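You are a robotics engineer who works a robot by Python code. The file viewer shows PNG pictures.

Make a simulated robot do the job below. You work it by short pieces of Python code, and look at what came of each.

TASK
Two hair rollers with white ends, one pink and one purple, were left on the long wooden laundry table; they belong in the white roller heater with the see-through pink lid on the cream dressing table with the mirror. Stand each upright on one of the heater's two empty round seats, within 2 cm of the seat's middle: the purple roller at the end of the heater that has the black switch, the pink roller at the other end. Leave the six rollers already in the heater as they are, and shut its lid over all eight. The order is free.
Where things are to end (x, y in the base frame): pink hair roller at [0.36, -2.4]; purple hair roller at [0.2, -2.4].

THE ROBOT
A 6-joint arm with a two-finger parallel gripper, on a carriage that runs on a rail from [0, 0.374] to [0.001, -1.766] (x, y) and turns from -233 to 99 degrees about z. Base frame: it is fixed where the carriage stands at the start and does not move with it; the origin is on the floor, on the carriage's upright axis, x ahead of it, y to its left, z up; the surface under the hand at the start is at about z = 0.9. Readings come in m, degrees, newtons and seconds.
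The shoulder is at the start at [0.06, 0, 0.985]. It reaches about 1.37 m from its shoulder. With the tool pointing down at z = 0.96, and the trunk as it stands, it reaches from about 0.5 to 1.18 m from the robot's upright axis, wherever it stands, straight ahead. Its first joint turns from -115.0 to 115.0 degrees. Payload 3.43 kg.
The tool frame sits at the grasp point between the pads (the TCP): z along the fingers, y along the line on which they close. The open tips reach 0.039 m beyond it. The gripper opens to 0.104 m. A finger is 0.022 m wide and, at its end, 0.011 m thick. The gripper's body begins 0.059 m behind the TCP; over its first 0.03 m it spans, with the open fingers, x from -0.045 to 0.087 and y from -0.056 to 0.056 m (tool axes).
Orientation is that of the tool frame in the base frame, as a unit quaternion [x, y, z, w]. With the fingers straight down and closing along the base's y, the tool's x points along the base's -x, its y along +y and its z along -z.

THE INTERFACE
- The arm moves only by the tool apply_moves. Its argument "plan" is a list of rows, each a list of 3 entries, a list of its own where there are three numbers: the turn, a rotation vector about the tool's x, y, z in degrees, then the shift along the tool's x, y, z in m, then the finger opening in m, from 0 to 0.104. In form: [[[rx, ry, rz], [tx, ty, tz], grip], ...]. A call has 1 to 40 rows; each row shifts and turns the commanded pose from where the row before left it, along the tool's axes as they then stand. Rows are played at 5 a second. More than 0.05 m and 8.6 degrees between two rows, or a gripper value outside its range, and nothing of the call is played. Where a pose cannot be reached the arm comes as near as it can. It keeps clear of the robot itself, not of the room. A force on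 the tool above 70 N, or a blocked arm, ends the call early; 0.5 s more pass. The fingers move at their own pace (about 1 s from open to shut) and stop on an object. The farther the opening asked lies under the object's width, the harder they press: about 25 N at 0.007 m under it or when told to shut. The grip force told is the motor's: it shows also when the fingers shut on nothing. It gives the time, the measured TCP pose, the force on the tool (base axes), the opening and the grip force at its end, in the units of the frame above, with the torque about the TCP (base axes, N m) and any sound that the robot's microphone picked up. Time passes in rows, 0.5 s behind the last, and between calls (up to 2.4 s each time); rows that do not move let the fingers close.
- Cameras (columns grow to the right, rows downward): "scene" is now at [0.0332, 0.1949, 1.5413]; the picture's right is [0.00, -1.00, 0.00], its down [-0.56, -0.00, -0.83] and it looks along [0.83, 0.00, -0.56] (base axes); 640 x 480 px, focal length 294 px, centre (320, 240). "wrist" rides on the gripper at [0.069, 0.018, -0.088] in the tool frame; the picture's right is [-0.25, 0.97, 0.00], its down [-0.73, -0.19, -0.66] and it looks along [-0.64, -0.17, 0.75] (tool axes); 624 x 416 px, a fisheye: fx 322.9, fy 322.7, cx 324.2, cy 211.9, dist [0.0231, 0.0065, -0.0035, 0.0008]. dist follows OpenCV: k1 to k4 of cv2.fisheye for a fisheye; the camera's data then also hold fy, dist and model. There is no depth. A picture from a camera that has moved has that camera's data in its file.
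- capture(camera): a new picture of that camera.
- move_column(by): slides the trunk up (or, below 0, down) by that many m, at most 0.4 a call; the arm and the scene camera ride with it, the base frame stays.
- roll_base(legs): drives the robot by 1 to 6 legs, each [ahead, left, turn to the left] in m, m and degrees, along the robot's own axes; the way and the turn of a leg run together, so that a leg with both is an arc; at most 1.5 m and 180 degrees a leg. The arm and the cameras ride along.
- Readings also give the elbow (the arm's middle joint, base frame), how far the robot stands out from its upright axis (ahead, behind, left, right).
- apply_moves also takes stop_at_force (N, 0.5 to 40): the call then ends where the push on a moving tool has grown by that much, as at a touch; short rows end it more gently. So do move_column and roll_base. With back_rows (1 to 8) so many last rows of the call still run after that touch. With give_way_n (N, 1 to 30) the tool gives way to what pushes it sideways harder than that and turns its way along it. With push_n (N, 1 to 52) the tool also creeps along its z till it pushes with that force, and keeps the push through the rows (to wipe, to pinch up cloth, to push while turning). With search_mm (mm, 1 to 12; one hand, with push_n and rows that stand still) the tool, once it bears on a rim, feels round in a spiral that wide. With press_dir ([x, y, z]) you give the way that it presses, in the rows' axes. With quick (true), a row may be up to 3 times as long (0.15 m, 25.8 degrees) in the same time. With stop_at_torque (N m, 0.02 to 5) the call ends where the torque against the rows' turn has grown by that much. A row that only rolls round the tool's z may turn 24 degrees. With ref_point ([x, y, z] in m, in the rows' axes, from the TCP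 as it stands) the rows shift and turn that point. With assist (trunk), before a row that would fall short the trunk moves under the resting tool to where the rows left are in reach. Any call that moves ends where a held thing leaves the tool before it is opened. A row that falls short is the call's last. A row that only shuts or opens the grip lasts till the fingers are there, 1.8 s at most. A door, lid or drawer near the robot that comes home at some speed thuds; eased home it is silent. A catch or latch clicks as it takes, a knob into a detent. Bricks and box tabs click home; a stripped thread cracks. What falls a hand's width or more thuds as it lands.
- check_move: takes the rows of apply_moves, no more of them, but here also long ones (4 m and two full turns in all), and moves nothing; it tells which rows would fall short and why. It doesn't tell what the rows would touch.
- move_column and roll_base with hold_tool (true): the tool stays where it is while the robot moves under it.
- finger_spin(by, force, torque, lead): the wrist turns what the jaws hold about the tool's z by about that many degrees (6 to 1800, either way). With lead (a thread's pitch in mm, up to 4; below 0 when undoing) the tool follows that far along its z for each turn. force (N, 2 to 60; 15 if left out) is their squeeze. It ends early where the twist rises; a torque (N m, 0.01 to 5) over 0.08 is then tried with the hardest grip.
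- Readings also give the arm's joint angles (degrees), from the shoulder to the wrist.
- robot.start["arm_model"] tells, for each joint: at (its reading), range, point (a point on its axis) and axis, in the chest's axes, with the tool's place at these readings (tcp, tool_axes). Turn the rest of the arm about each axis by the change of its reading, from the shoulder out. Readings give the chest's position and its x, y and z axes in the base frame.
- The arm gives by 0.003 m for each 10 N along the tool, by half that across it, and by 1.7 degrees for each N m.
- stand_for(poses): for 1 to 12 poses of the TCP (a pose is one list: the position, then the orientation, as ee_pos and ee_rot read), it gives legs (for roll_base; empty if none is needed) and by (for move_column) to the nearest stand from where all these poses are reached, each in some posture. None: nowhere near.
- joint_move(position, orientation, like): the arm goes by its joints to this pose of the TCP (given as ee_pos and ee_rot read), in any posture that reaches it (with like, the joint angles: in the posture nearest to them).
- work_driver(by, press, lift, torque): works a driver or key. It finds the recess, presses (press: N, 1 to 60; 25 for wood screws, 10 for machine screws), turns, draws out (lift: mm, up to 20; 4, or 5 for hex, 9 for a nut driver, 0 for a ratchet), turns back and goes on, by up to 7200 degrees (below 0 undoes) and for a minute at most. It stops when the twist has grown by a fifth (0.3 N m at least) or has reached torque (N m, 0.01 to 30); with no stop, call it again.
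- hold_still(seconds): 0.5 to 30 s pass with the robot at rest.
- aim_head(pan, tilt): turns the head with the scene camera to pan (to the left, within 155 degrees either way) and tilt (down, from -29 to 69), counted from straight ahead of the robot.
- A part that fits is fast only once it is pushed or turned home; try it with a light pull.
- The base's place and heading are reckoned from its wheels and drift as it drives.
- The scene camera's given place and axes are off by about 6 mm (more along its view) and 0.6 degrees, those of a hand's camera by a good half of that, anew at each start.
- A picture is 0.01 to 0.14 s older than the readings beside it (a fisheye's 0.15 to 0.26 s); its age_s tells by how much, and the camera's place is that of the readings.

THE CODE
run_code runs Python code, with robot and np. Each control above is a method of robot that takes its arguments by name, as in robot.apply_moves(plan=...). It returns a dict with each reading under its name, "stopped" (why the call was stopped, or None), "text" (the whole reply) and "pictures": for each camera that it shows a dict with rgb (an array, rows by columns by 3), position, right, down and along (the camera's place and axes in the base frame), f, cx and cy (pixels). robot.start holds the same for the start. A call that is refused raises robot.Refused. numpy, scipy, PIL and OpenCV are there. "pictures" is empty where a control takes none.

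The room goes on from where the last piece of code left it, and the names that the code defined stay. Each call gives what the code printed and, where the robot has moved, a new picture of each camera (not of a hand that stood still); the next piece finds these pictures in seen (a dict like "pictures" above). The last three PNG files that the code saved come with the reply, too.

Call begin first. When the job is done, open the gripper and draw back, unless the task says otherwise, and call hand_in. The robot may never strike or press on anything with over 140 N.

Request:
begin()

```text
The code runs in /workdir/runs/start0.
t: 0.0
ee_pos: [0.6947, -0.1427, 1.218]
ee_rot: [0.001, 1.0, -0.001, 0.0]
contact_force: [-0.7, 0.7, 0.0]
moment: [-0.03, -0.01, 0.0]
width: 0.1042
grip_force: 0.1
joint angles: [12.7, 16.1, 0.0, 105.7, 0.0, 58.2, -12.6]
elbow: [0.2903, -0.0546, 1.6337]
trunk travel left (down, up): [-0.6, 0.39]
robot x, y, heading: [0.0025, -0.0017, -0.2]
stands out: [0.76, 0.298, 0.605, 1.996]
chest position: [0.001, 0.0002, 0.9855]
chest axes: [[1.0, 0.0, 0.0], [0.0, 1.0, 0.0], [0.0, 0.0, 1.0]]
head pan, tilt: [0.1, 34.3]
at 0 s; pictures: scene, wrist
```

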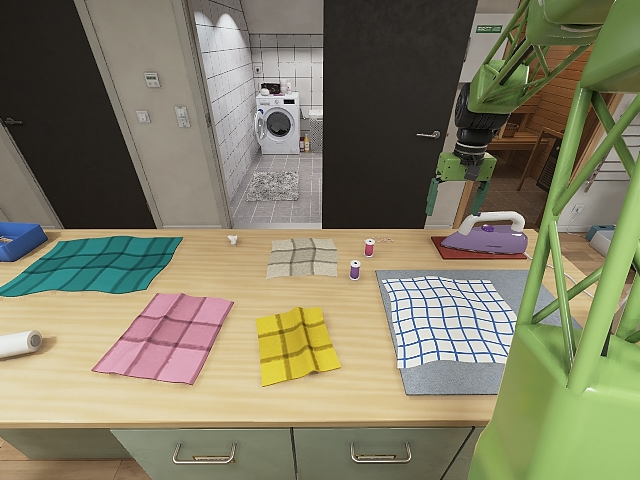

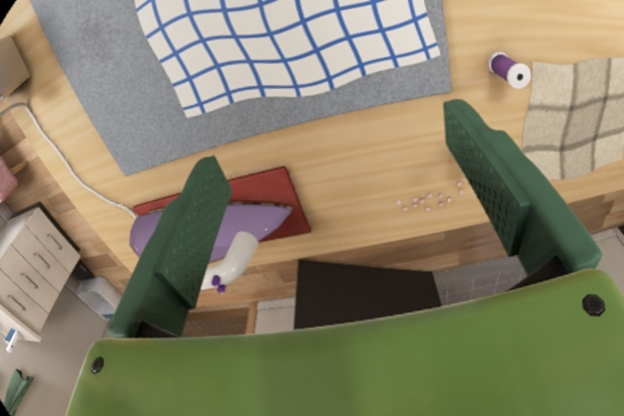

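```python
from PIL import Image
import json
print(robot.start.keys())
print({k:v for k,v in robot.start.items() if k not in ('pictures','text')})
for c,p in robot.start['pictures'].items():
    print(c,{k:v for k,v in p.items() if k!='rgb'})
im=Image.fromarray(robot.start['pictures']['scene']['rgb'])
im.crop((320,220,420,295)).resize((1000,750),Image.BICUBIC).save('a.png')
```

```text
dict_keys(['stopped', 'text', 't', 'ee_pos', 'ee_rot', 'contact_force', 'moment', 'width', 'grip_force', 'joint angles', 'elbow', 'trunk travel left (down, up)', 'robot x, y, heading', 'stands out', 'chest position', 'chest axes', 'head pan, tilt', 'pictures', 'arm_model'])
{'stopped': None, 't': 0.0, 'ee_pos': [0.6947, -0.1427, 1.218], 'ee_rot': [0.001, 1.0, -0.001, 0.0], 'contact_force': [-0.7, 0.7, 0.0], 'moment': [-0.03, -0.01, 0.0], 'width': 0.1042, 'grip_force': 0.1, 'joint angles': [12.7, 16.1, 0.0, 105.7, 0.0, 58.2, -12.6], 'elbow': [0.2903, -0.0546, 1.6337], 'trunk travel left (down, up)': [-0.6, 0.39], 'robot x, y, heading': [0.0025, -0.0017, -0.2], 'stands out': [0.76, 0.298, 0.605, 1.996], 'chest position': [0.001, 0.0002, 0.9855], 'chest axes': [[1.0, 0.0, 0.0], [0.0, 1.0, 0.0], [0.0, 0.0, 1.0]], 'head pan, tilt': [0.1, 34.3], 'arm_model': {'at': [12.65, 16.11, 0.0, 105.67, -0.01, 58.23, -12.64], 'range': [[-112.0, 112.0], [-18.0, 155.0], [0.0, 0.0], [2.0, 147.0], [-164.0, 164.0], [-115.0, 115.0], [-172.0, 172.0]], 'point': [[0.06, 0.0, -0.1], [0.06, 0.0, 0.0], [0.116, -0.0126, 0.1989], [0.2903, -0.0517, 0.65], [0.4362, -0.0844, 0.612], [0.6957, -0.1427, 0.4473], [0.6957, -0.1427, 0.3773]], 'axis': [[0.0, 0.0, -1.0], [0.219, 0.9757, 0.0], [0.0, 0.0, 0.0], [0.219, 0.9757, 0.0], [0.8295, -0.1862, -0.5266], [0.2189, 0.9757, -0.0002], [-0.0001, -0.0001, -1.0]], 'slides': [False, False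, False, False, False, False, False], 'tcp': [0.6957, -0.1427, 0.2328], 'tool_axes': [[-1.0, 0.0001, 0.0001], [0.0001, 1.0, -0.0001], [-0.0001, -0.0001, -1.0]]}}
scene {'position': array([0.0332, 0.1949, 1.5413]), 'right': array([ 0.0022, -1.    ,  0.    ]), 'down': array([-0.564 , -0.0012, -0.8257]), 'along': array([ 0.8257,  0.0018, -0.564 ]), 'f': 294.4, 'cx': 320.0, 'cy': 240.0, 'age_s': 0.037}
wrist {'position': array([ 0.6278, -0.1246,  1.3056]), 'right': array([2.523e-01, 9.677e-01, 1.000e-04]), 'down': array([ 0.7298, -0.1904,  0.6566]), 'along': array([ 0.6354, -0.1656, -0.7542]), 'f': 322.9, 'cx': 324.2, 'cy': 211.9, 'fy': 322.7, 'dist': array([ 0.0231,  0.0065, -0.0035,  0.0008]), 'model': 'fisheye', 'age_s': 0.173}
at 0 s; pictures: a.png
```

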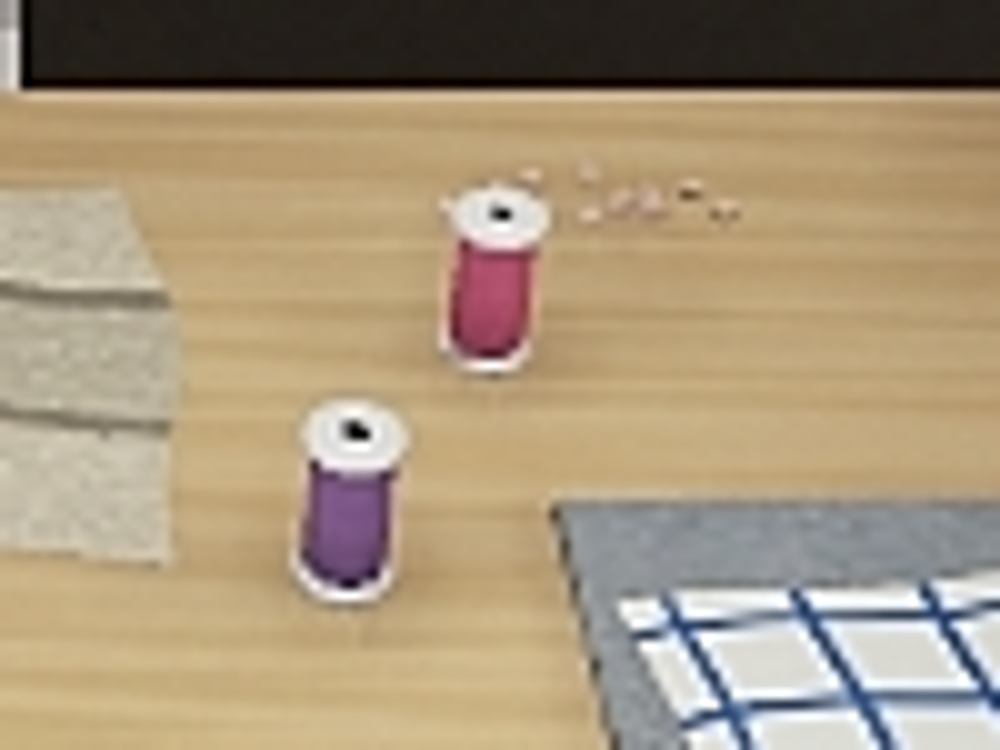

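```python
def save(p,name,scale=1,box=None):
    im=Image.fromarray(p['rgb'])
    if box: im=im.crop(box)
    if scale!=1: im=im.resize((int(im.width*scale),int(im.height*scale)),Image.BICUBIC)
    im.save(name)
def info(r):
    print({k:v for k,v in r.items() if k not in ('pictures','text','chest axes')})
P={}
P['s0']=robot.start['pictures']['scene']; P['w0']=robot.start['pictures']['wrist']
for i,(pan,tilt) in enumerate([(-90,25),(-140,30),(80,30)]):
    r=robot.aim_head(pan=pan,tilt=tilt)
    r2=robot.capture(camera='scene')
    p=r2['pictures']['scene']; P['look%d'%i]=p
    print({k:v for k,v in p.items() if k!='rgb'})
    save(p,'l%d.png'%i,1.5)
```

```text
{'position': array([-0.0601,  0.0973,  1.5568]), 'right': array([-1.e+00,  9.e-04,  0.e+00]), 'down': array([ 4.000e-04,  4.234e-01, -9.060e-01]), 'along': array([-8.000e-04, -9.060e-01, -4.234e-01]), 'f': 294.4, 'cx': 320.0, 'cy': 240.0, 'age_s': 0.024}
{'position': array([-0.1332,  0.1333,  1.5485]), 'right': array([-0.6431,  0.7658,  0.    ]), 'down': array([ 0.3828,  0.3215, -0.8661]), 'along': array([-0.6633, -0.5569, -0.4999]), 'f': 294.4, 'cx': 320.0, 'cy': 240.0, 'age_s': 0.04}
{'position': array([-0.0435,  0.2888,  1.5485]), 'right': array([ 0.9849, -0.1729,  0.    ]), 'down': array([-0.0864, -0.4923, -0.8661]), 'along': array([ 0.1497,  0.8531, -0.4998]), 'f': 294.4, 'cx': 320.0, 'cy': 240.0, 'age_s': 0.04}
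at 7 s; pictures: scene, wrist, l0.png, l1.png, l2.png
```

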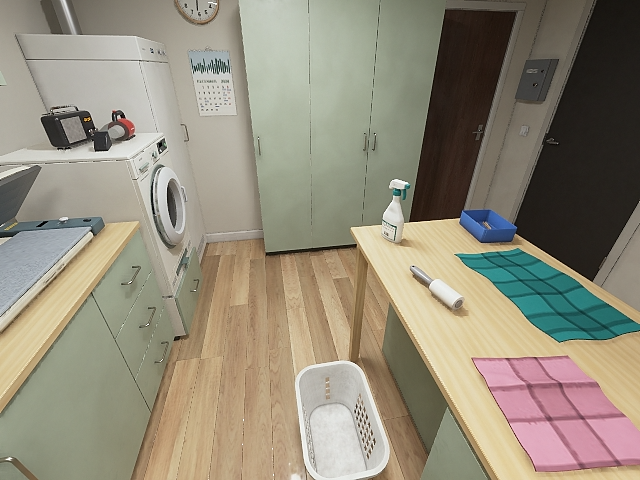

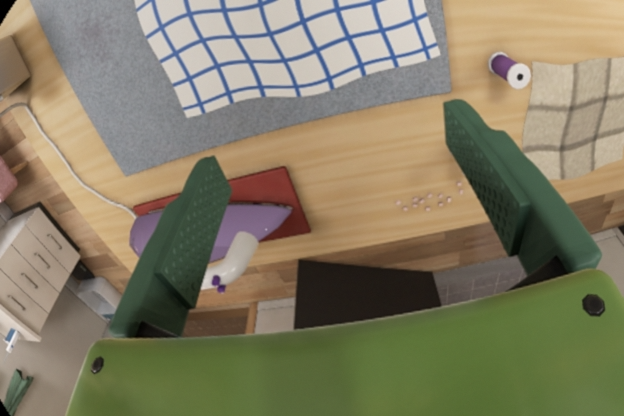

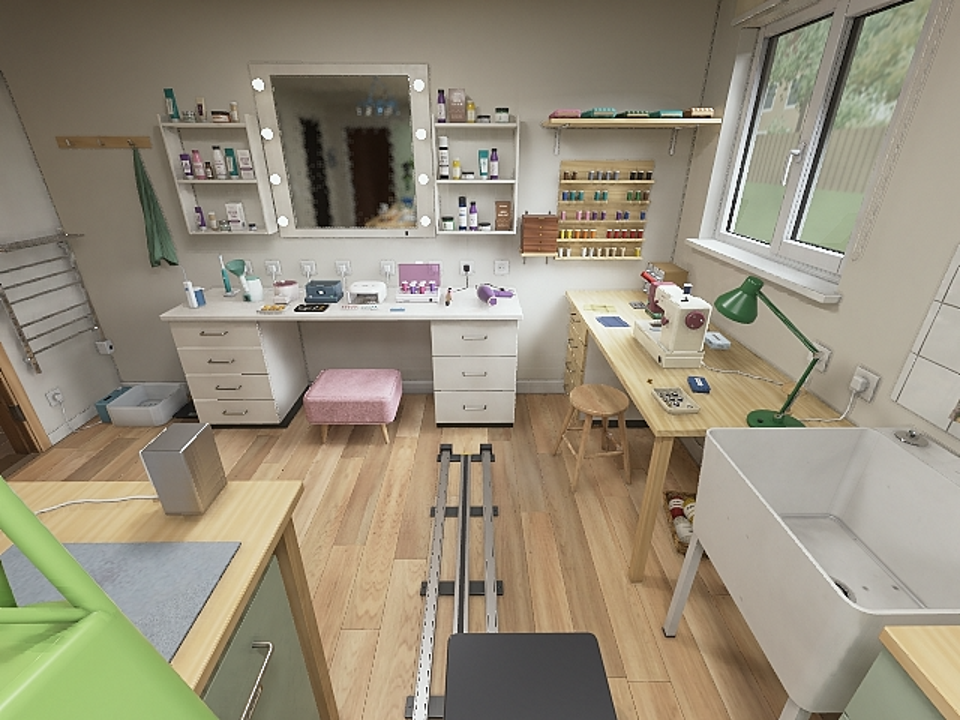

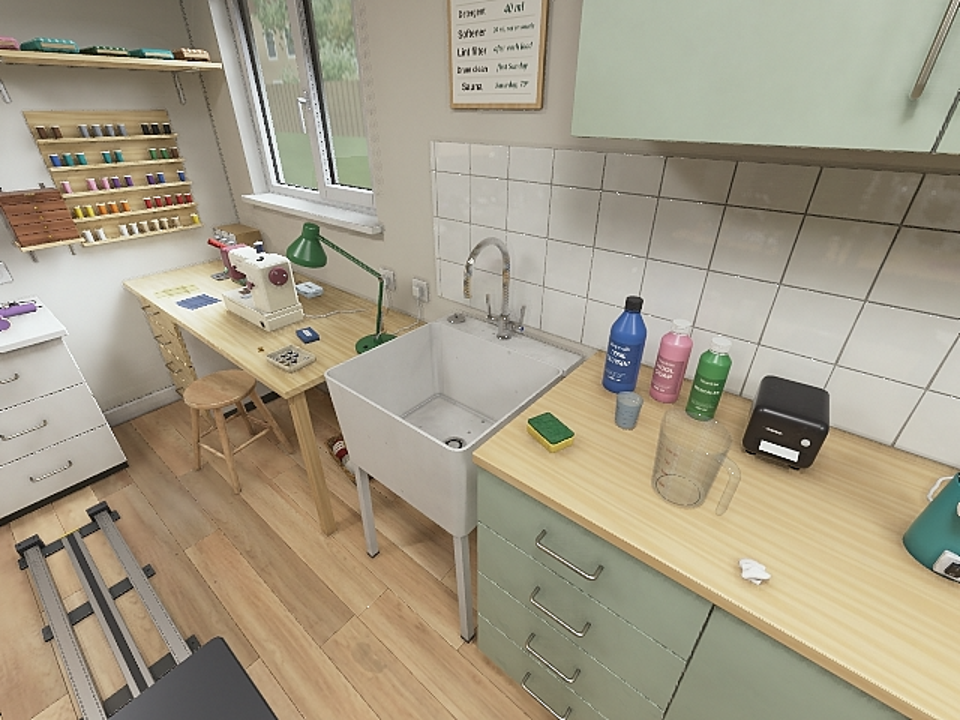

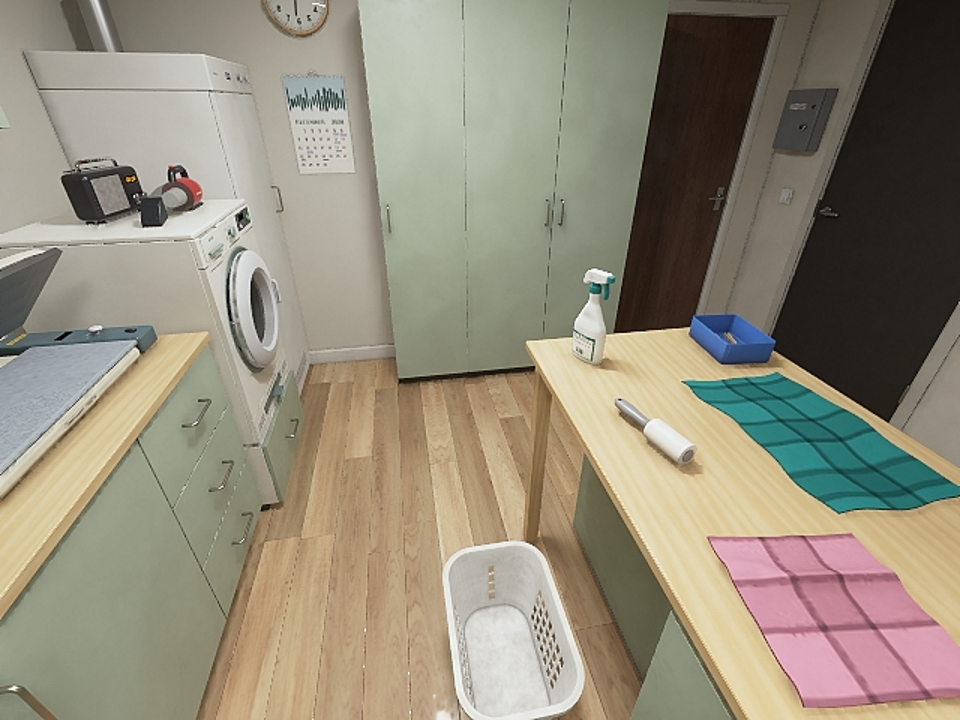

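```python
import cv2
from scipy.spatial.transform import Rotation as Rot
np.set_printoptions(precision=4,suppress=True)
def ray(p,u,v):
    if p.get('model')=='fisheye':
        K=np.array([[p['f'],0,p['cx']],[0,p['fy'],p['cy']],[0,0,1.]])
        xd=(u-p['cx'])/p['f']; yd=(v-p['cy'])/p['fy']; td=np.hypot(xd,yd); k=p['dist']; t=td
        for _ in range(20):
            t=td/(1+k[0]*t**2+k[1]*t**4+k[2]*t**6+k[3]*t**8)
        s=np.sin(t)/td if td>1e-9 else 1
        d=np.array([xd*s,yd*s,np.cos(t)])
    else:
        d=np.array([(u-p['cx'])/p['f'],(v-p['cy'])/p['f'],1.])
    d=d[0]*np.array(p['right'])+d[1]*np.array(p['down'])+d[2]*np.array(p['along'])
    return np.array(p['position']),d/np.linalg.norm(d)
def proj(p,X):
    X=np.array(X,float)-p['position']
    x,y,z=X@p['right'],X@p['down'],X@p['along']
    if p.get('model')=='fisheye':
        r=np.hypot(x,y); t=np.arctan2(r,z); k=p['dist']
        td=t*(1+k[0]*t**2+k[1]*t**4+k[2]*t**6+k[3]*t**8)
        return np.array([p['cx']+p['f']*td*x/r,p['cy']+p['fy']*td*y/r])
    return np.array([p['cx']+p['f']*x/z,p['cy']+p['f']*y/z])
def onz(p,u,v,z):
    o,d=ray(p,u,v); return o+d*(z-o[2])/d[2]
def onax(p,u,v,ax,val):
    o,d=ray(p,u,v); return o+d*(val-o[ax])/d[ax]
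def tri(obs):
    A=np.zeros((3,3));b=np.zeros(3);R=[]
    for p,u,v in obs:
        o,d=ray(p,u,v);M=np.eye(3)-np.outer(d,d);A+=M;b+=M@o;R.append((o,M))
    X=np.linalg.solve(A,b)
    return X,[round(float(np.linalg.norm(M@(X-o))),4) for o,M in R]
s0,w0=P['s0'],P['w0']
print('purple top',tri([(s0,355.6,263.1),(w0,519.5,76.5)]))
for z in (0.9,):
  print('purple base',onz(s0,354.5,277,z),'pink base',onz(s0,368.7,254.5,z))
for z in (0.95,0.96,0.97):
  print(z,onz(s0,355.6,263.1,z),onz(s0,370.1,241.5,z))
save(P['look0'],'a.png',8,(240,160,340,230))
save(w0,'b.png',8,(470,35,560,110))
```

```text
purple top (array([0.7744, 0.0834, 0.9474]), [0.0022, 0.0022])
purple base [0.7583 0.0839 0.9   ] pink base [0.8798 0.0213 0.9   ]
0.95 [0.7683 0.0828 0.95  ] [0.8899 0.0197 0.95  ]
0.96 [0.7559 0.0847 0.96  ] [0.8754 0.0226 0.96  ]
0.97 [0.7434 0.0866 0.97  ] [0.8609 0.0256 0.97  ]
at 7 s; pictures: a.png, b.png
```

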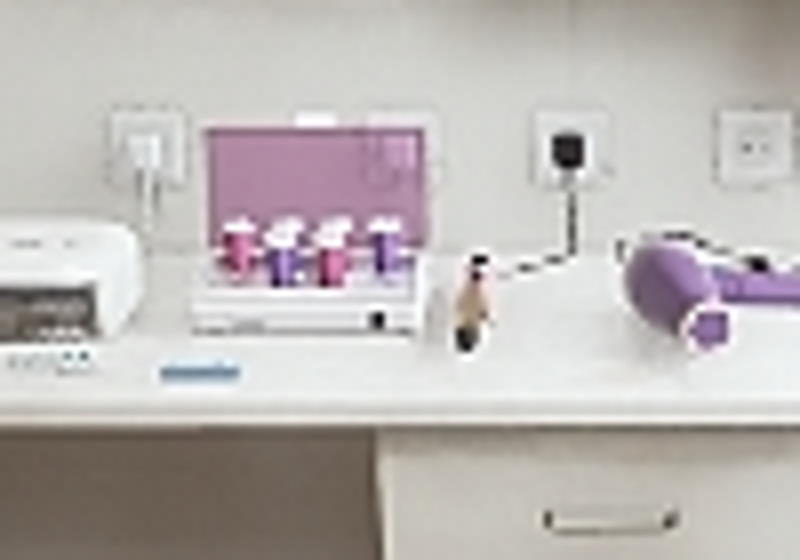

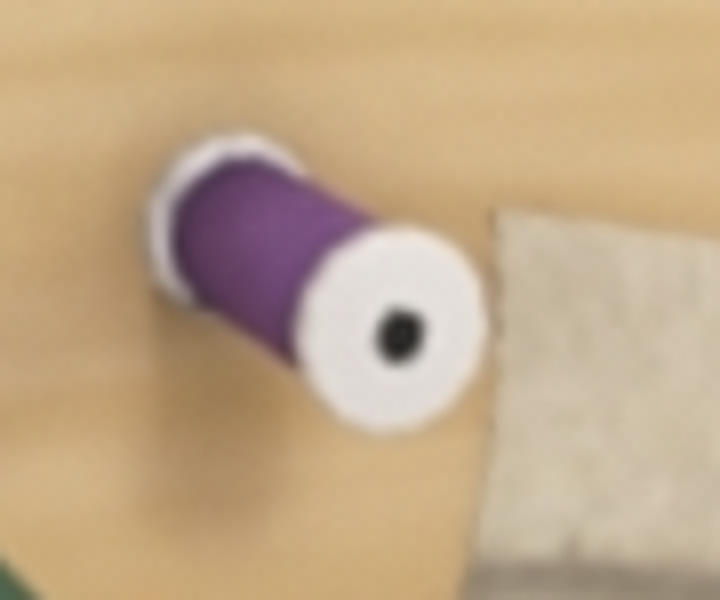

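```python
p=P['look0']
print('wall foot',onz(p,540/1.5,392/1.5,0),'cab foot',onz(p,475/1.5,428/1.5,0))
print('table front',onax(p,470/1.5,317/1.5,1,-2.25))
print('box top',onax(p,190/1.5,424/1.5,1,-0.8), 'box foot',onz(p,203/1.5,515/1.5,0.9))
print('shelf',onax(p,435/1.5,233/1.5,1,-2.55))
r=robot.aim_head(pan=0,tilt=30)
r=robot.roll_base(legs=[[0,0,-89.8]]);info(r)
r=robot.roll_base(legs=[[1.2,0,0]]);info(r)
```

```text
wall foot [-0.4951 -2.6887 -0.    ] cab foot [-0.0308 -2.2281  0.    ]
table front [-0.0061 -2.25    0.7262]
box top [ 0.6363 -0.8     0.9679] box foot [ 0.495  -0.5742  0.9   ]
shelf [ 0.2    -2.55    1.1374]
{'stopped': None, 't': 13.4, 'ee_pos': [-0.1347, -0.6987, 1.2175], 'ee_rot': [0.704, 0.71, 0.0, 0.0], 'contact_force': [0.2, 0.2, 0.4], 'moment': [0.04, 0.02, -0.02], 'width': 0.1042, 'grip_force': 0.1, 'joint angles': [12.7, 16.1, 0.0, 105.7, 0.0, 58.2, -12.7], 'elbow': [-0.0498, -0.2925, 1.6347], 'trunk travel left (down, up)': [-0.6, 0.39], 'robot x, y, heading': [-0.0032, 0.0024, -89.4], 'stands out': [1.997, 0.606, 0.395, 0.247], 'chest position': [0.0011, 0.0002, 0.9855], 'head pan, tilt': [-0.1, 30.0]}
{'stopped': None, 't': 19.6, 'ee_pos': [-0.1537, -1.9058, 1.2176], 'ee_rot': [0.712, 0.702, 0.001, 0.0], 'contact_force': [0.8, 0.0, 0.0], 'moment': [0.01, 0.0, 0.03], 'width': 0.1042, 'grip_force': 0.2, 'joint angles': [12.6, 16.1, 0.0, 105.7, 0.0, 58.3, -12.6], 'elbow': [-0.0552, -1.5034, 1.6356], 'trunk travel left (down, up)': [-0.6, 0.39], 'robot x, y, heading': [0.0027, -1.2121, -90.8], 'stands out': [0.786, 1.819, 0.395, 0.247], 'chest position': [-0.0001, -1.212, 0.9851], 'head pan, tilt': [-0.1, 30.0]}
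at 20 s; pictures: scene, wrist
```

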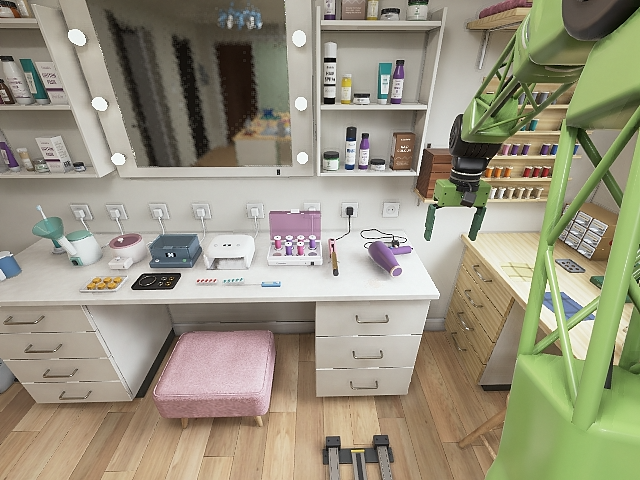

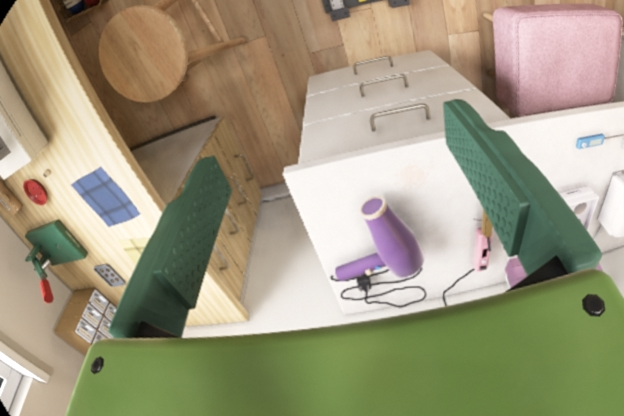

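```python
P['s1']=seen['scene']
print('switch',tri([(P['look0'],240+377/8,160+320/8),(P['s1'],313,261.5)]))
print('table corner',tri([(P['look0'],522/1.5,315/1.5),(P['s1'],439,294)]))
print('lid top',tri([(P['look0'],240+315/8,160+120/8),(P['s1'],296,210.5)]))
print('shelf low corner',tri([(P['look0'],435/1.5,233/1.5),(P['s1'],319,175)]))
last=r
def state():
    global last
    last=robot.hold_still(seconds=0.5); return last
def rows_to(p0,R0,p1,R1,grip,step=0.04,astep=7.0):
    p0=np.array(p0,float);p1=np.array(p1,float)
    rv=(R0.inv()*R1).as_rotvec()
    n=int(max(1,np.ceil(np.linalg.norm(p1-p0)/step),np.ceil(np.degrees(np.linalg.norm(rv))/astep)))
    rows=[];Rc=R0
    for i in range(n):
        d=Rc.inv().apply((p1-p0)/n)
        rows.append([[float(x) for x in np.degrees(rv/n)],[float(x) for x in d],float(grip)])
        Rc=Rc*Rot.from_rotvec(rv/n)
    return rows
def down(yaw,lean=0):
    # tool pointing down; yaw 0 = start orientation (tool x along -X); lean>0: fingers lean away from robot(ahead)
    return Rot.from_euler('z',yaw,degrees=True)*Rot.from_euler('y',-lean,degrees=True)*Rot.from_quat([0,1,0,0])
G=0.104
def go(p1=None,R1=None,grip=None,step=0.04,astep=7.0,check=True,quiet=False,**kw):
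    global last,G
    if grip is not None: G=grip
    p0=np.array(last['ee_pos']);R0=Rot.from_quat(last['ee_rot'])
    if p1 is None:p1=p0
    if R1 is None:R1=R0
    rows=rows_to(p0,R0,p1,R1,G,step,astep)
    while rows:
        last=robot.apply_moves(plan=rows[:40],**kw); rows=rows[40:]
        if last['stopped']: print('STOP',last['stopped']);break
    if not quiet: short(last,p1,R1)
    return last
def short(r,p1=None,R1=None):
    s='pos %s F %s M %s w %.4f gf %.1f J %s'%(r['ee_pos'],r['contact_force'],r['moment'],r['width'],r['grip_force'],r['joint angles'])
    if p1 is not None: s+=' err %s %.2fdeg'%(np.array(r['ee_pos'])-p1,np.degrees((Rot.from_quat(r['ee_rot']).inv()*R1).magnitude()))
    for k in r:
        if 'sound' in k: s+=' SOUND %s'%r[k]
    print(s)
print(down(0).as_quat(),down(-90).as_quat(),down(0,20).apply([0,0,1]))
last=robot.roll_base(legs=[[0.25,0,0]]);info(last)
print(last['text'])
```

```text
switch (array([ 0.2142, -2.358 ,  0.7944]), [0.0083, 0.0083])
table corner (array([-0.29  , -2.1455,  0.7774]), [0.0043, 0.0043])
lid top (array([ 0.2918, -2.5215,  0.974 ]), [0.0075, 0.0075])
shelf low corner (array([ 0.1847, -2.4772,  1.1549]), [0.0099, 0.0099])
[0. 1. 0. 0.] [0.7071 0.7071 0.     0.    ] [ 0.342   0.     -0.9397]
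{'stopped': None, 't': 21.7, 'ee_pos': [-0.1538, -2.1583, 1.2185], 'ee_rot': [0.712, 0.702, 0.0, 0.0], 'contact_force': [-0.6, -0.1, -0.1], 'moment': [0.02, -0.02, 0.01], 'width': 0.1042, 'grip_force': 0.0, 'joint angles': [12.7, 16.1, 0.0, 105.7, 0.0, 58.2, -12.6], 'elbow': [-0.0577, -1.7554, 1.6359], 'trunk travel left (down, up)': [-0.6, 0.39], 'robot x, y, heading': [0.0001, -1.4678, -90.9], 'stands out': [0.76, 2.073, 0.395, 0.247], 'chest position': [0.0004, -1.4663, 0.9839], 'head pan, tilt': [-0.1, 30.0]}
t: 21.7
ee_pos: [-0.1538, -2.1583, 1.2185]
ee_rot: [0.712, 0.702, 0.0, 0.0]
contact_force: [-0.6, -0.1, -0.1]
moment: [0.02, -0.02, 0.01]
width: 0.1042
grip_force: 0.0
joint angles: [12.7, 16.1, 0.0, 105.7, 0.0, 58.2, -12.6]
elbow: [-0.0577, -1.7554, 1.6359]
trunk travel left (down, up): [-0.6, 0.39]
robot x, y, heading: [0.0001, -1.4678, -90.9]
stands out: [0.76, 2.073, 0.395, 0.247]
chest position: [0.0004, -1.4663, 0.9839]
chest axes: [[-0.0173, -0.9999, 0.0], [0.9999, -0.0173, 0.0], [0.0, 0.0, 1.0]]
head pan, tilt: [-0.1, 30.0]
at 22 s; pictures: scene, wrist
```

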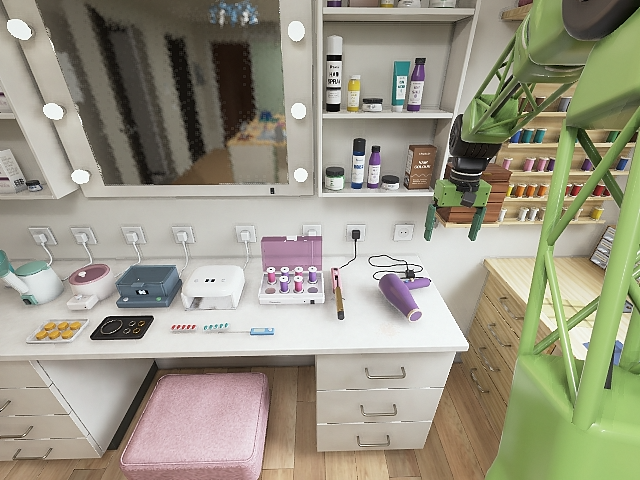

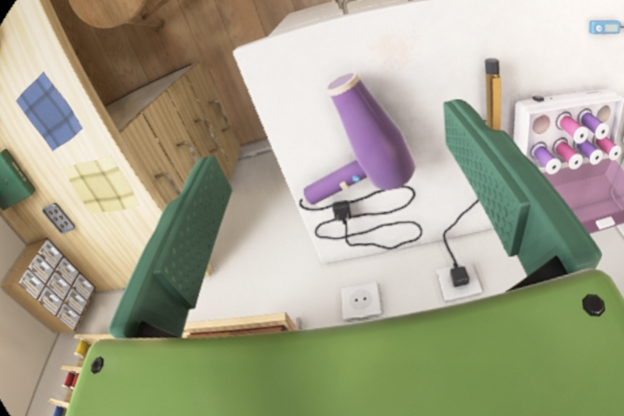

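```python
P['s2']=seen['scene'];P['w2']=seen['wrist']
last=robot.move_column(by=-0.15);short(last)
go([0.27,-2.22,1.07],down(-90))
go([0.27,-2.27,1.0],down(-90))
info(last)
```

```text
pos [-0.1539, -2.1607, 1.0681] F [-0.6, -0.2, 0.4] M [0.0, 0.01, 0.01] w 0.1042 gf 0.1 J [12.7, 16.2, 0.0, 105.7, 0.0, 58.2, -12.7]
pos [0.1472, -2.204, 1.0708] F [-0.3, -0.5, -0.1] M [0.02, -0.02, 0.01] w 0.1042 gf 0.1 J [-13.3, 19.1, 0.0, 100.7, 0.1, 60.3, 12.8] err [-0.1228  0.016   0.0008] 0.57deg
pos [0.1475, -2.2042, 1.0704] F [1.1, -0.7, 0.1] M [-0.01, 0.01, -0.01] w 0.1042 gf 0.1 J [-13.3, 19.1, 0.0, 100.7, 0.2, 60.2, 12.7] err [-0.1225  0.0658  0.0704] 0.50deg
{'stopped': None, 't': 26.5, 'ee_pos': [0.1475, -2.2042, 1.0704], 'ee_rot': [0.71, 0.704, 0.001, 0.0], 'contact_force': [1.1, -0.7, 0.1], 'moment': [-0.01, 0.01, -0.01], 'width': 0.1042, 'grip_force': 0.1, 'joint angles': [-13.3, 19.1, 0.0, 100.7, 0.2, 60.2, 12.7], 'elbow': [0.0571, -1.7902, 1.4734], 'out of reach, approached as far as the arm can': "row 1 (row 1: the arm would meet the robot's body; short by 0.041 m and 0.0 degrees)", "joints allow a turn about the tool's z of": [160.0, -180.0], 'trunk travel left (down, up)': [-0.45, 0.54], 'robot x, y, heading': [0.0021, -1.4667, -90.9], 'stands out': [0.797, 2.073, 0.395, 0.247], 'chest position': [0.0019, -1.4671, 0.8344], 'head pan, tilt': [-0.1, 30.0]}
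at 27 s; pictures: scene, wrist
```

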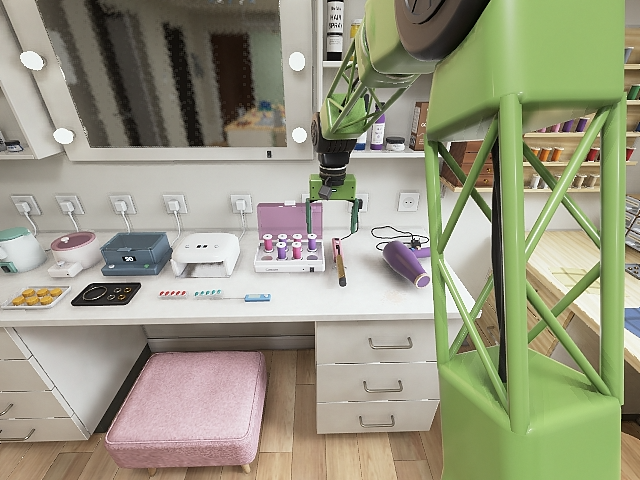

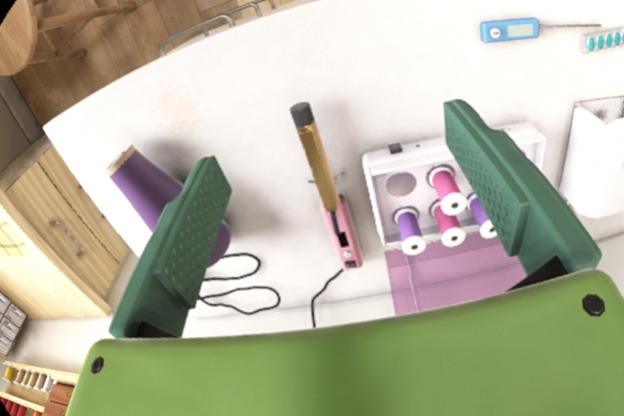

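```python
P['s3']=seen['scene'];P['w3']=seen['wrist']
last=robot.roll_base(legs=[[0,0,26]],hold_tool=True);info(last)
def go(p1=None,R1=None,grip=None,step=0.04,astep=7.0,quiet=False,**kw):
    global last,G
    if grip is not None: G=grip
    p0=np.array(last['ee_pos']);R0=Rot.from_quat(last['ee_rot'])
    if p1 is None:p1=p0
    if R1 is None:R1=R0
    p1=np.array(p1,float)
    rows=rows_to(p0,R0,p1,R1,G,step,astep)
    while rows:
        last=robot.apply_moves(plan=rows[:40],**kw); rows=rows[40:]
        bad=[k for k in last if 'out of reach' in k]
        if last['stopped']: print('STOP',last['stopped']);break
        if bad: print('SHORT',last[bad[0]]);raise RuntimeError('short')
    if not quiet: short(last,p1,R1)
    return last
KNOWN={'stopped','text','t','ee_pos','ee_rot','contact_force','moment','width','grip_force','joint angles','elbow','trunk travel left (down, up)','robot x, y, heading','stands out','chest position','chest axes','head pan, tilt','pictures',"joints allow a turn about the tool's z of"}
def short(r,p1=None,R1=None):
    s='pos %s F %s M %s w %.4f gf %.1f J %s'%(r['ee_pos'],r['contact_force'],r['moment'],r['width'],r['grip_force'],r['joint angles'])
    if p1 is not None: s+=' err %s %.2fdeg'%(np.array(r['ee_pos'])-p1,np.degrees((Rot.from_quat(r['ee_rot']).inv()*R1).magnitude()))
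    for k in r:
        if k not in KNOWN: s+=' | %s: %s'%(k,r[k])
    print(s)
go([0.27,-2.24,1.07],down(-90))
go([0.27,-2.29,0.99],down(-90))
last=robot.aim_head(pan=-20,tilt=35)
```

```text
{'stopped': None, 't': 30.2, 'ee_pos': [0.1498, -2.2025, 1.0706], 'ee_rot': [0.708, 0.706, -0.001, 0.0], 'contact_force': [0.2, 0.0, -0.7], 'moment': [-0.02, 0.02, -0.01], 'width': 0.1042, 'grip_force': 0.1, 'joint angles': [10.4, 19.1, 0.0, 100.7, 0.0, 60.2, 10.8], 'elbow': [0.0719, -1.7872, 1.472], 'trunk travel left (down, up)': [-0.451, 0.539], 'robot x, y, heading': [0.0033, -1.4642, -69.0], 'stands out': [0.802, 1.981, 0.868, 0.316], 'chest position': [0.0001, -1.4656, 0.8364], 'head pan, tilt': [-0.1, 30.0], 'cut short': 'leg 1'}
pos [0.2695, -2.2398, 1.0708] F [-0.7, 0.8, -0.2] M [0.0, -0.01, 0.01] w 0.1042 gf 0.1 J [2.0, 24.4, 0.0, 91.7, -0.1, 64.0, 19.3] err [-0.0005  0.0002  0.0008] 0.20deg
pos [0.2699, -2.2905, 0.9875] F [0.7, 0.6, 0.6] M [-0.02, -0.04, 0.01] w 0.1042 gf 0.1 J [3.2, 30.7, 0.0, 91.2, 0.0, 58.2, 18.0] err [-0.0001 -0.0005 -0.0025] 0.23deg
at 34 s; pictures: scene, wrist
```

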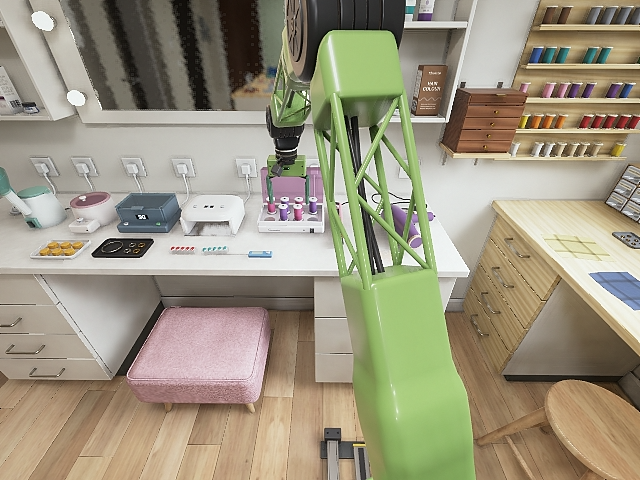

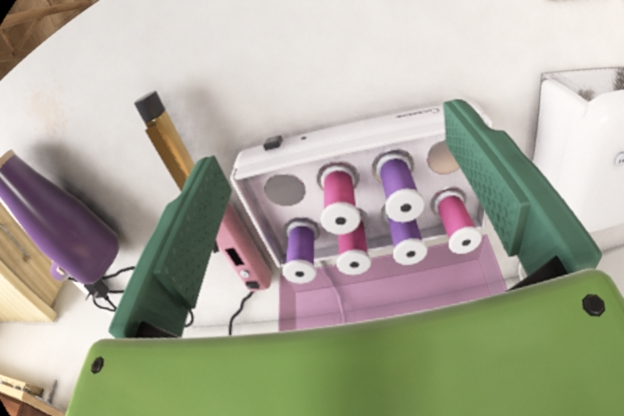

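```python
def cap(name,cam='wrist'):
    global last
    robot.hold_still(seconds=0.5)
    r=robot.capture(camera=cam); P[name]=r['pictures'][cam]; return P[name]
P['s4']=seen['scene'];P['w4']=seen['wrist']
save(P['w4'],'a.png',3.5,(210,80,530,340))
go([0.27,-2.20,0.92],down(-90,20))
cap('w5'); save(P['w5'],'b.png',2)
go([0.27,-2.29,1.0],down(-90,0))
go([0.27,-2.385,1.03],down(-90,0))
cap('w6'); save(P['w6'],'c.png',2)
```

```text
pos [0.2696, -2.1986, 0.9216] F [0.0, -0.1, -0.8] M [0.0, -0.01, 0.02] w 0.1042 gf 0.1 J [-1.1, 23.9, 0.0, 116.4, -19.6, 21.8, 39.0] err [-0.0004  0.0014  0.0016] 0.52deg
pos [0.2729, -2.2906, 0.9995] F [-0.2, 0.7, 1.1] M [-0.04, 0.01, 0.01] w 0.1042 gf 0.1 J [3.0, 30.5, 0.0, 90.0, 0.1, 59.9, 17.7] err [ 0.0029 -0.0006 -0.0005] 0.36deg
pos [0.2691, -2.385, 1.0302] F [-0.1, -0.3, 0.3] M [0.01, 0.02, 0.01] w 0.1042 gf 0.0 J [5.1, 36.7, 0.0, 73.6, 0.0, 69.6, 15.8] err [-0.0009  0.      0.0002] 0.08deg
at 38 s; pictures: scene, wrist, a.png, b.png, c.png
```

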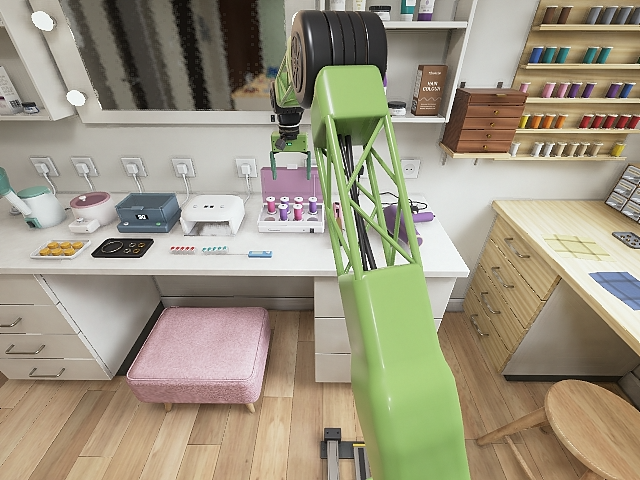

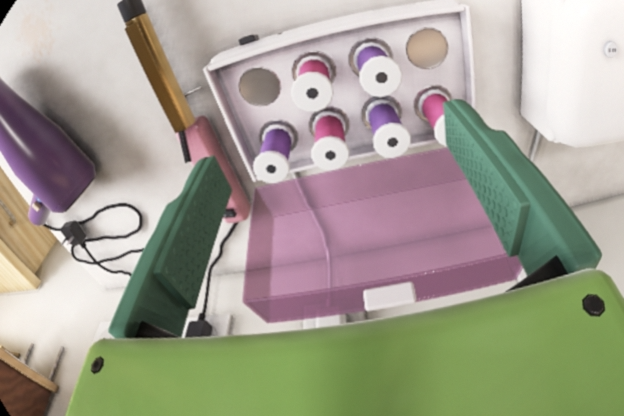

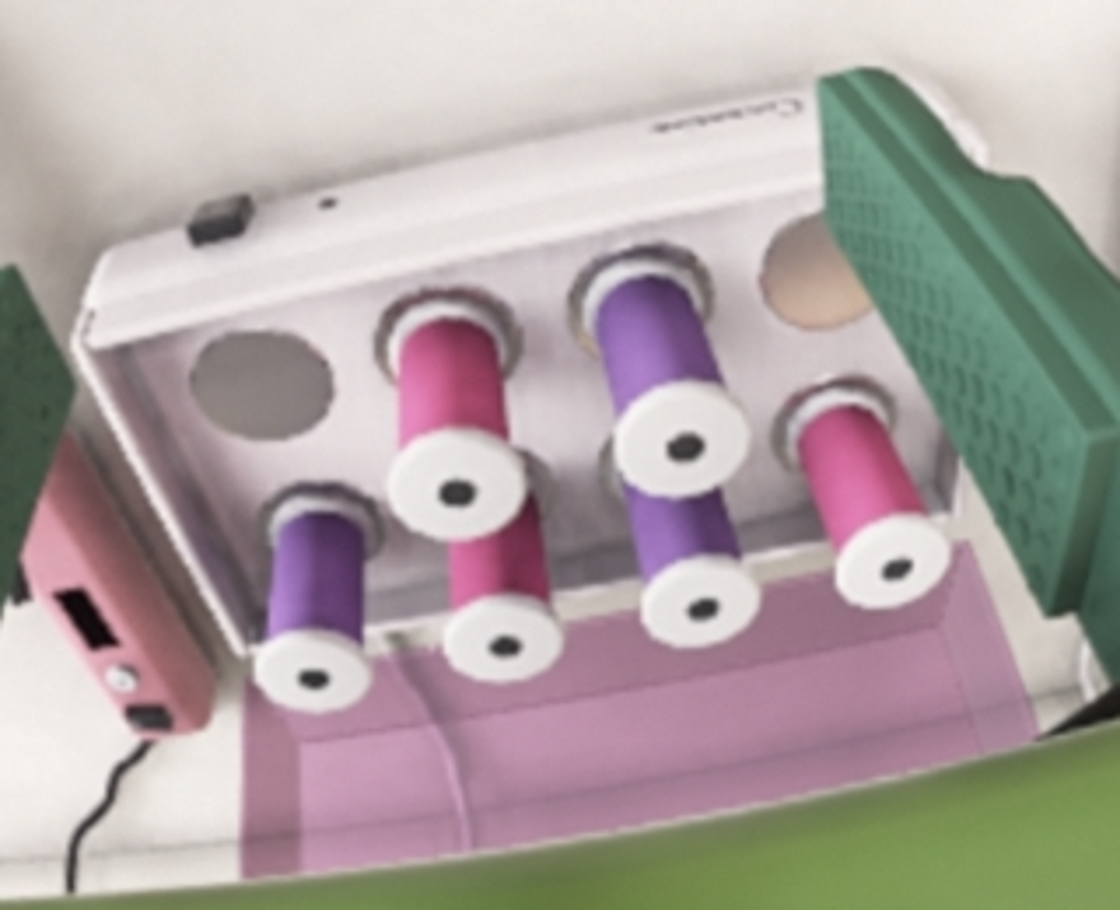

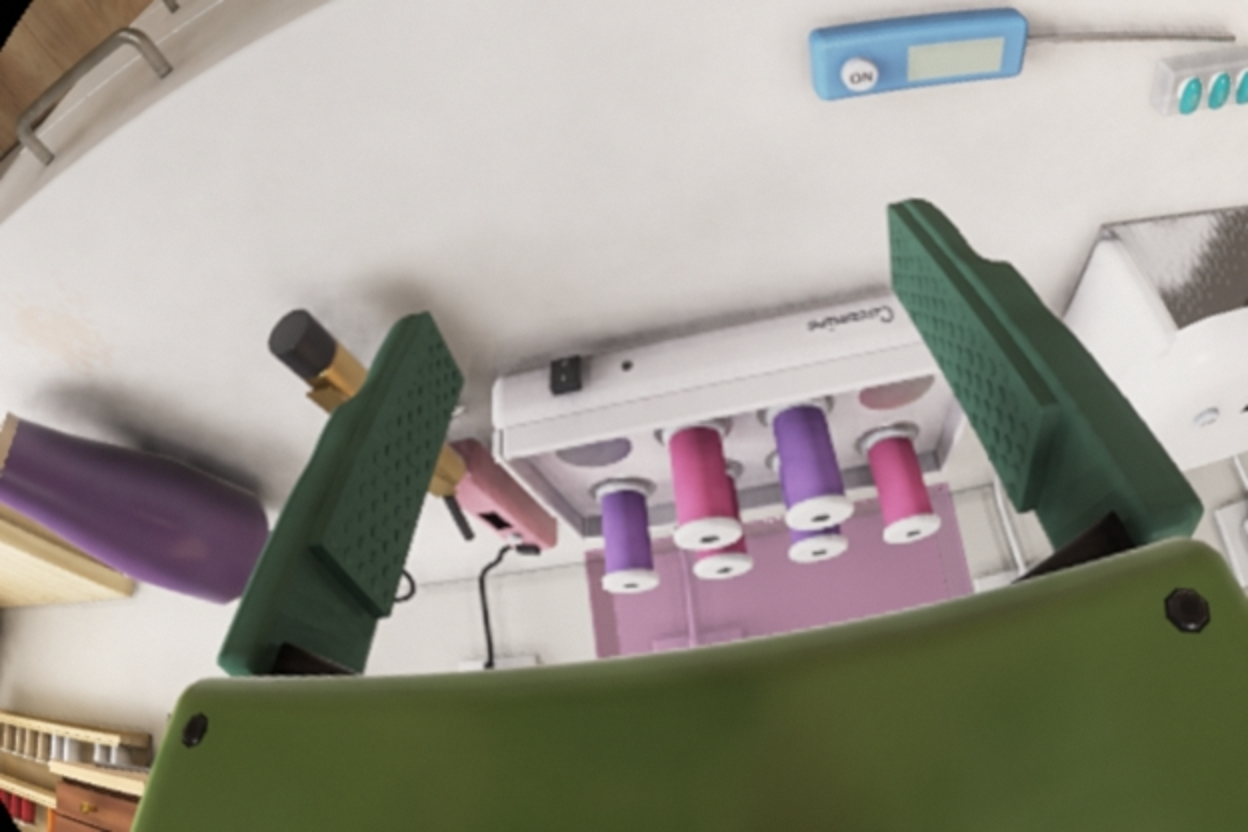

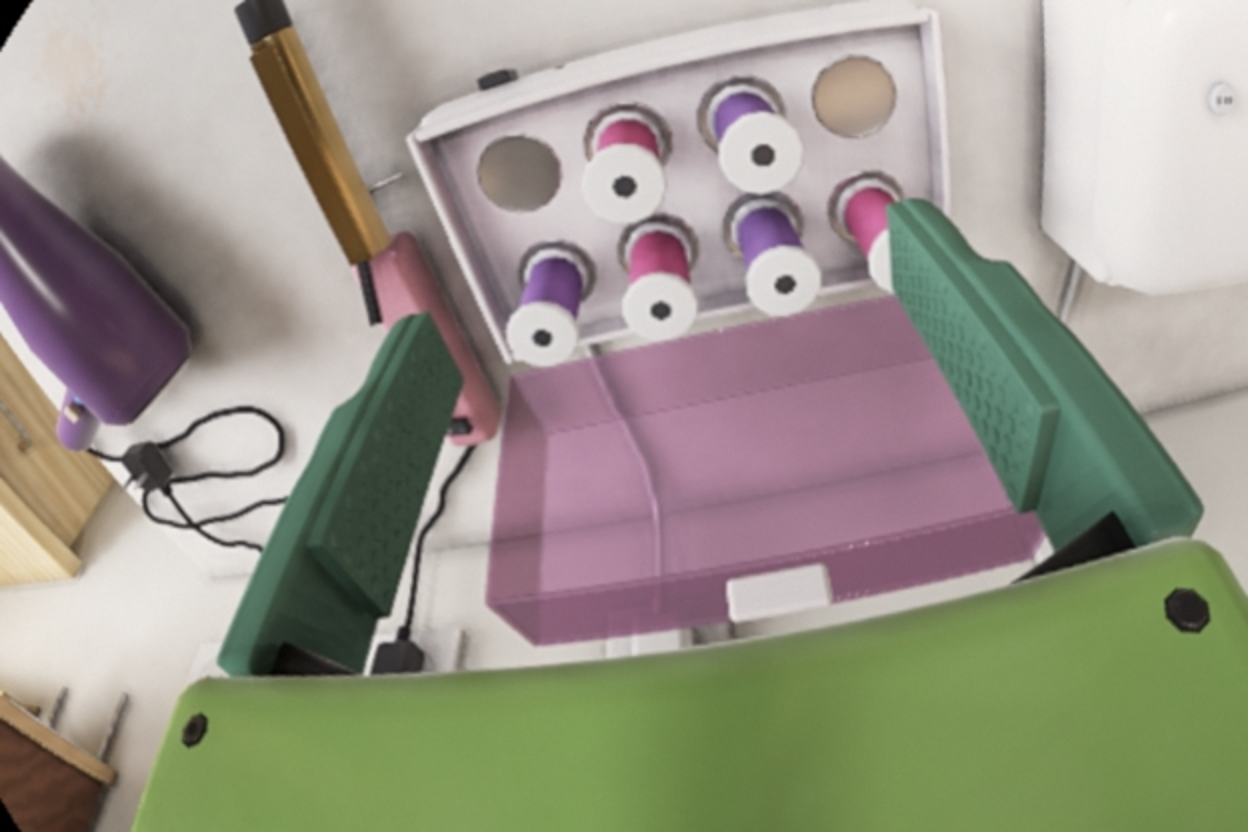

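```python
def a4(x,y): return (P['w4'],210+x/3.5-0.5,80+y/3.5-0.5)
def a5(x,y): return (P['w5'],x/2-0.5,y/2-0.5)
def a6(x,y): return (P['w6'],x/2-0.5,y/2-0.5)
T={'fpink':[a4(456,492),a6(624,186),a5(710,538)],
'fpurp':[a4(685,447),a6(763,154),a5(823,517)],
'bpurp':[a4(314,679),a6(542,337),a5(630,584)],
'bpink':[a4(505,646),a6(661,310),a5(724,569)],
'bpurp2':[a4(703,608),a6(785,284),a5(819,551)],
'seatA':[a4(262,385),a6(519,173),a5(594,451)],
'seatB':[a6(853,96),a5(897,392)],
'rimFA':[a4(75,345),a6(408,137),a5(495,457)],
'rimBA':[a4(245,655),a6(510,364),a5(583,537)],
'lidBA':[a4(246,662),a6(512,378),a5(586,552)],
'switch':[a4(221,220),a6(497,78),a5(566,374)]}
for k,o in T.items(): print(k,*tri(o))
print('tab',tri([a6(779,592),(P['w2'],605,223)]))
print('tab',tri([a6(779,592),(seen['scene'],289,165.5)]))
print('rimFB',onz(P['w6'],936/2,12/2,0.82))
save(seen['scene'],'a.png',8,(240,120,340,245))
```

```text
fpink [ 0.255  -2.3975  0.8799] [0.0013, 0.0007, 0.0012]
fpurp [ 0.3098 -2.3973  0.8799] [0.0011, 0.0008, 0.0014]
bpurp [ 0.2002 -2.456   0.8799] [0.0005, 0.0002, 0.0003]
bpink [ 0.2548 -2.4561  0.8797] [0.0008, 0.0004, 0.0006]
bpurp2 [ 0.3092 -2.4564  0.8791] [0.0008, 0.0005, 0.0006]
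seatA [ 0.2007 -2.3967  0.8213] [0.0015, 0.0009, 0.0008]
seatB [ 0.3624 -2.3972  0.8221] [0.0009, 0.0009]
rimFA [ 0.1608 -2.3602  0.8344] [0.0005, 0.0003, 0.0003]
rimBA [ 0.1595 -2.4966  0.8309] [0.0007, 0.0006, 0.0009]
lidBA [ 0.1612 -2.497   0.8396] [0.0049, 0.003, 0.0021]
switch [ 0.2014 -2.3523  0.8006] [0.0007, 0.0006, 0.0008]
tab (array([ 0.2821, -2.5326,  0.9787]), [0.0004, 0.0004])
tab (array([ 0.29  , -2.5073,  0.9891]), [0.0088, 0.0088])
rimFB [ 0.4077 -2.3635  0.82  ]
at 38 s; pictures: a.png
```

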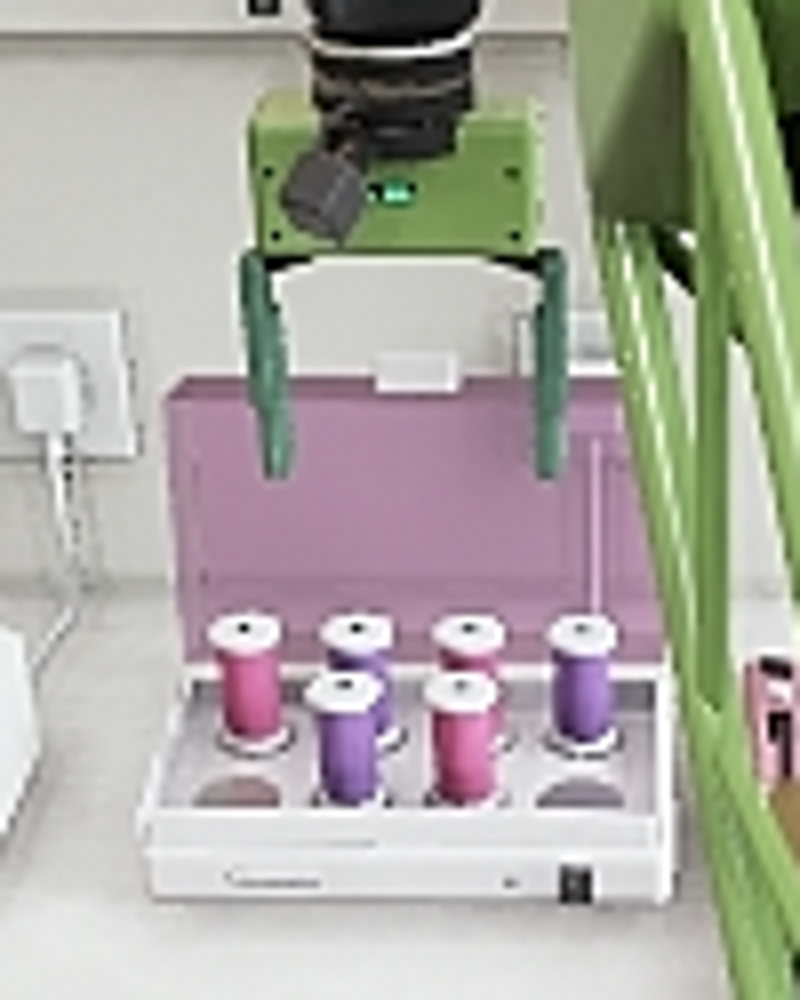

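```python
def to_table(y=0.12):
    global last
    x0,y0,h=last['robot x, y, heading']
    a=np.radians(h-10)
    go([last['ee_pos'][0],last['ee_pos'][1],1.06],step=0.03)
    go([x0+0.72*np.cos(a),y0+0.72*np.sin(a),1.07],down(h))
    last=robot.move_column(by=0.985-last['chest position'][2]);short(last)
    last=robot.roll_base(legs=[[0,0,-90-h]]);short(last)
    d=y-last['robot x, y, heading'][1]
    last=robot.roll_base(legs=[[-d/2,0,0],[-d/2,0,0]]);short(last);print(last['robot x, y, heading'])
    last=robot.roll_base(legs=[[0,0,-last['robot x, y, heading'][2]]]);short(last);print(last['robot x, y, heading'])
    last=robot.aim_head(pan=-10,tilt=38)
last=state()
go([0.27,-2.28,1.05])
to_table()
```

```text
pos [0.2695, -2.2803, 1.0517] F [-0.8, -0.6, -0.8] M [0.02, 0.01, -0.03] w 0.1042 gf 0.0 J [2.9, 27.8, 0.0, 88.2, -0.1, 63.8, 18.0] err [-0.0005 -0.0003  0.0017] 0.14deg
pos [0.2691, -2.2809, 1.0579] F [0.8, -1.0, -0.7] M [0.01, -0.04, 0.0] w 0.1042 gf 0.1 J [3.0, 27.7, 0.0, 87.4, 0.0, 64.9, 18.0] err [-0.0004 -0.0006 -0.0021] 0.16deg
pos [0.1421, -2.1694, 1.068] F [-0.3, 0.4, -0.8] M [0.01, -0.01, -0.03] w 0.1042 gf 0.0 J [10.6, 16.6, 0.0, 105.0, 0.0, 58.3, -10.2] err [ 0.0014  0.0017 -0.002 ] 0.42deg
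pos [0.1416, -2.1692, 1.2183] F [0.5, 0.1, -0.4] M [0.0, -0.01, -0.01] w 0.1042 gf 0.0 J [10.6, 16.6, 0.0, 104.9, -0.1, 58.4, -10.0]
pos [-0.1218, -2.1738, 1.2178] F [0.8, -0.4, -0.7] M [0.0, -0.01, -0.03] w 0.1042 gf 0.0 J [10.6, 16.6, 0.0, 104.9, 0.1, 58.4, -10.2]
pos [-0.111, -0.6064, 1.2164] F [-0.4, 1.0, 0.1] M [0.03, 0.01, 0.01] w 0.1042 gf 0.0 J [10.6, 16.6, 0.0, 104.9, -0.1, 58.4, -10.0]
[-0.0011, 0.1052, -89.3]
pos [0.7074, -0.0181, 1.2169] F [0.0, 0.6, -0.5] M [-0.02, 0.0, -0.01] w 0.1042 gf 0.0 J [10.5, 16.6, 0.0, 104.9, -0.2, 58.4, -9.9]
[-0.0008, 0.1026, -0.0]
at 59 s; pictures: scene, wrist
```

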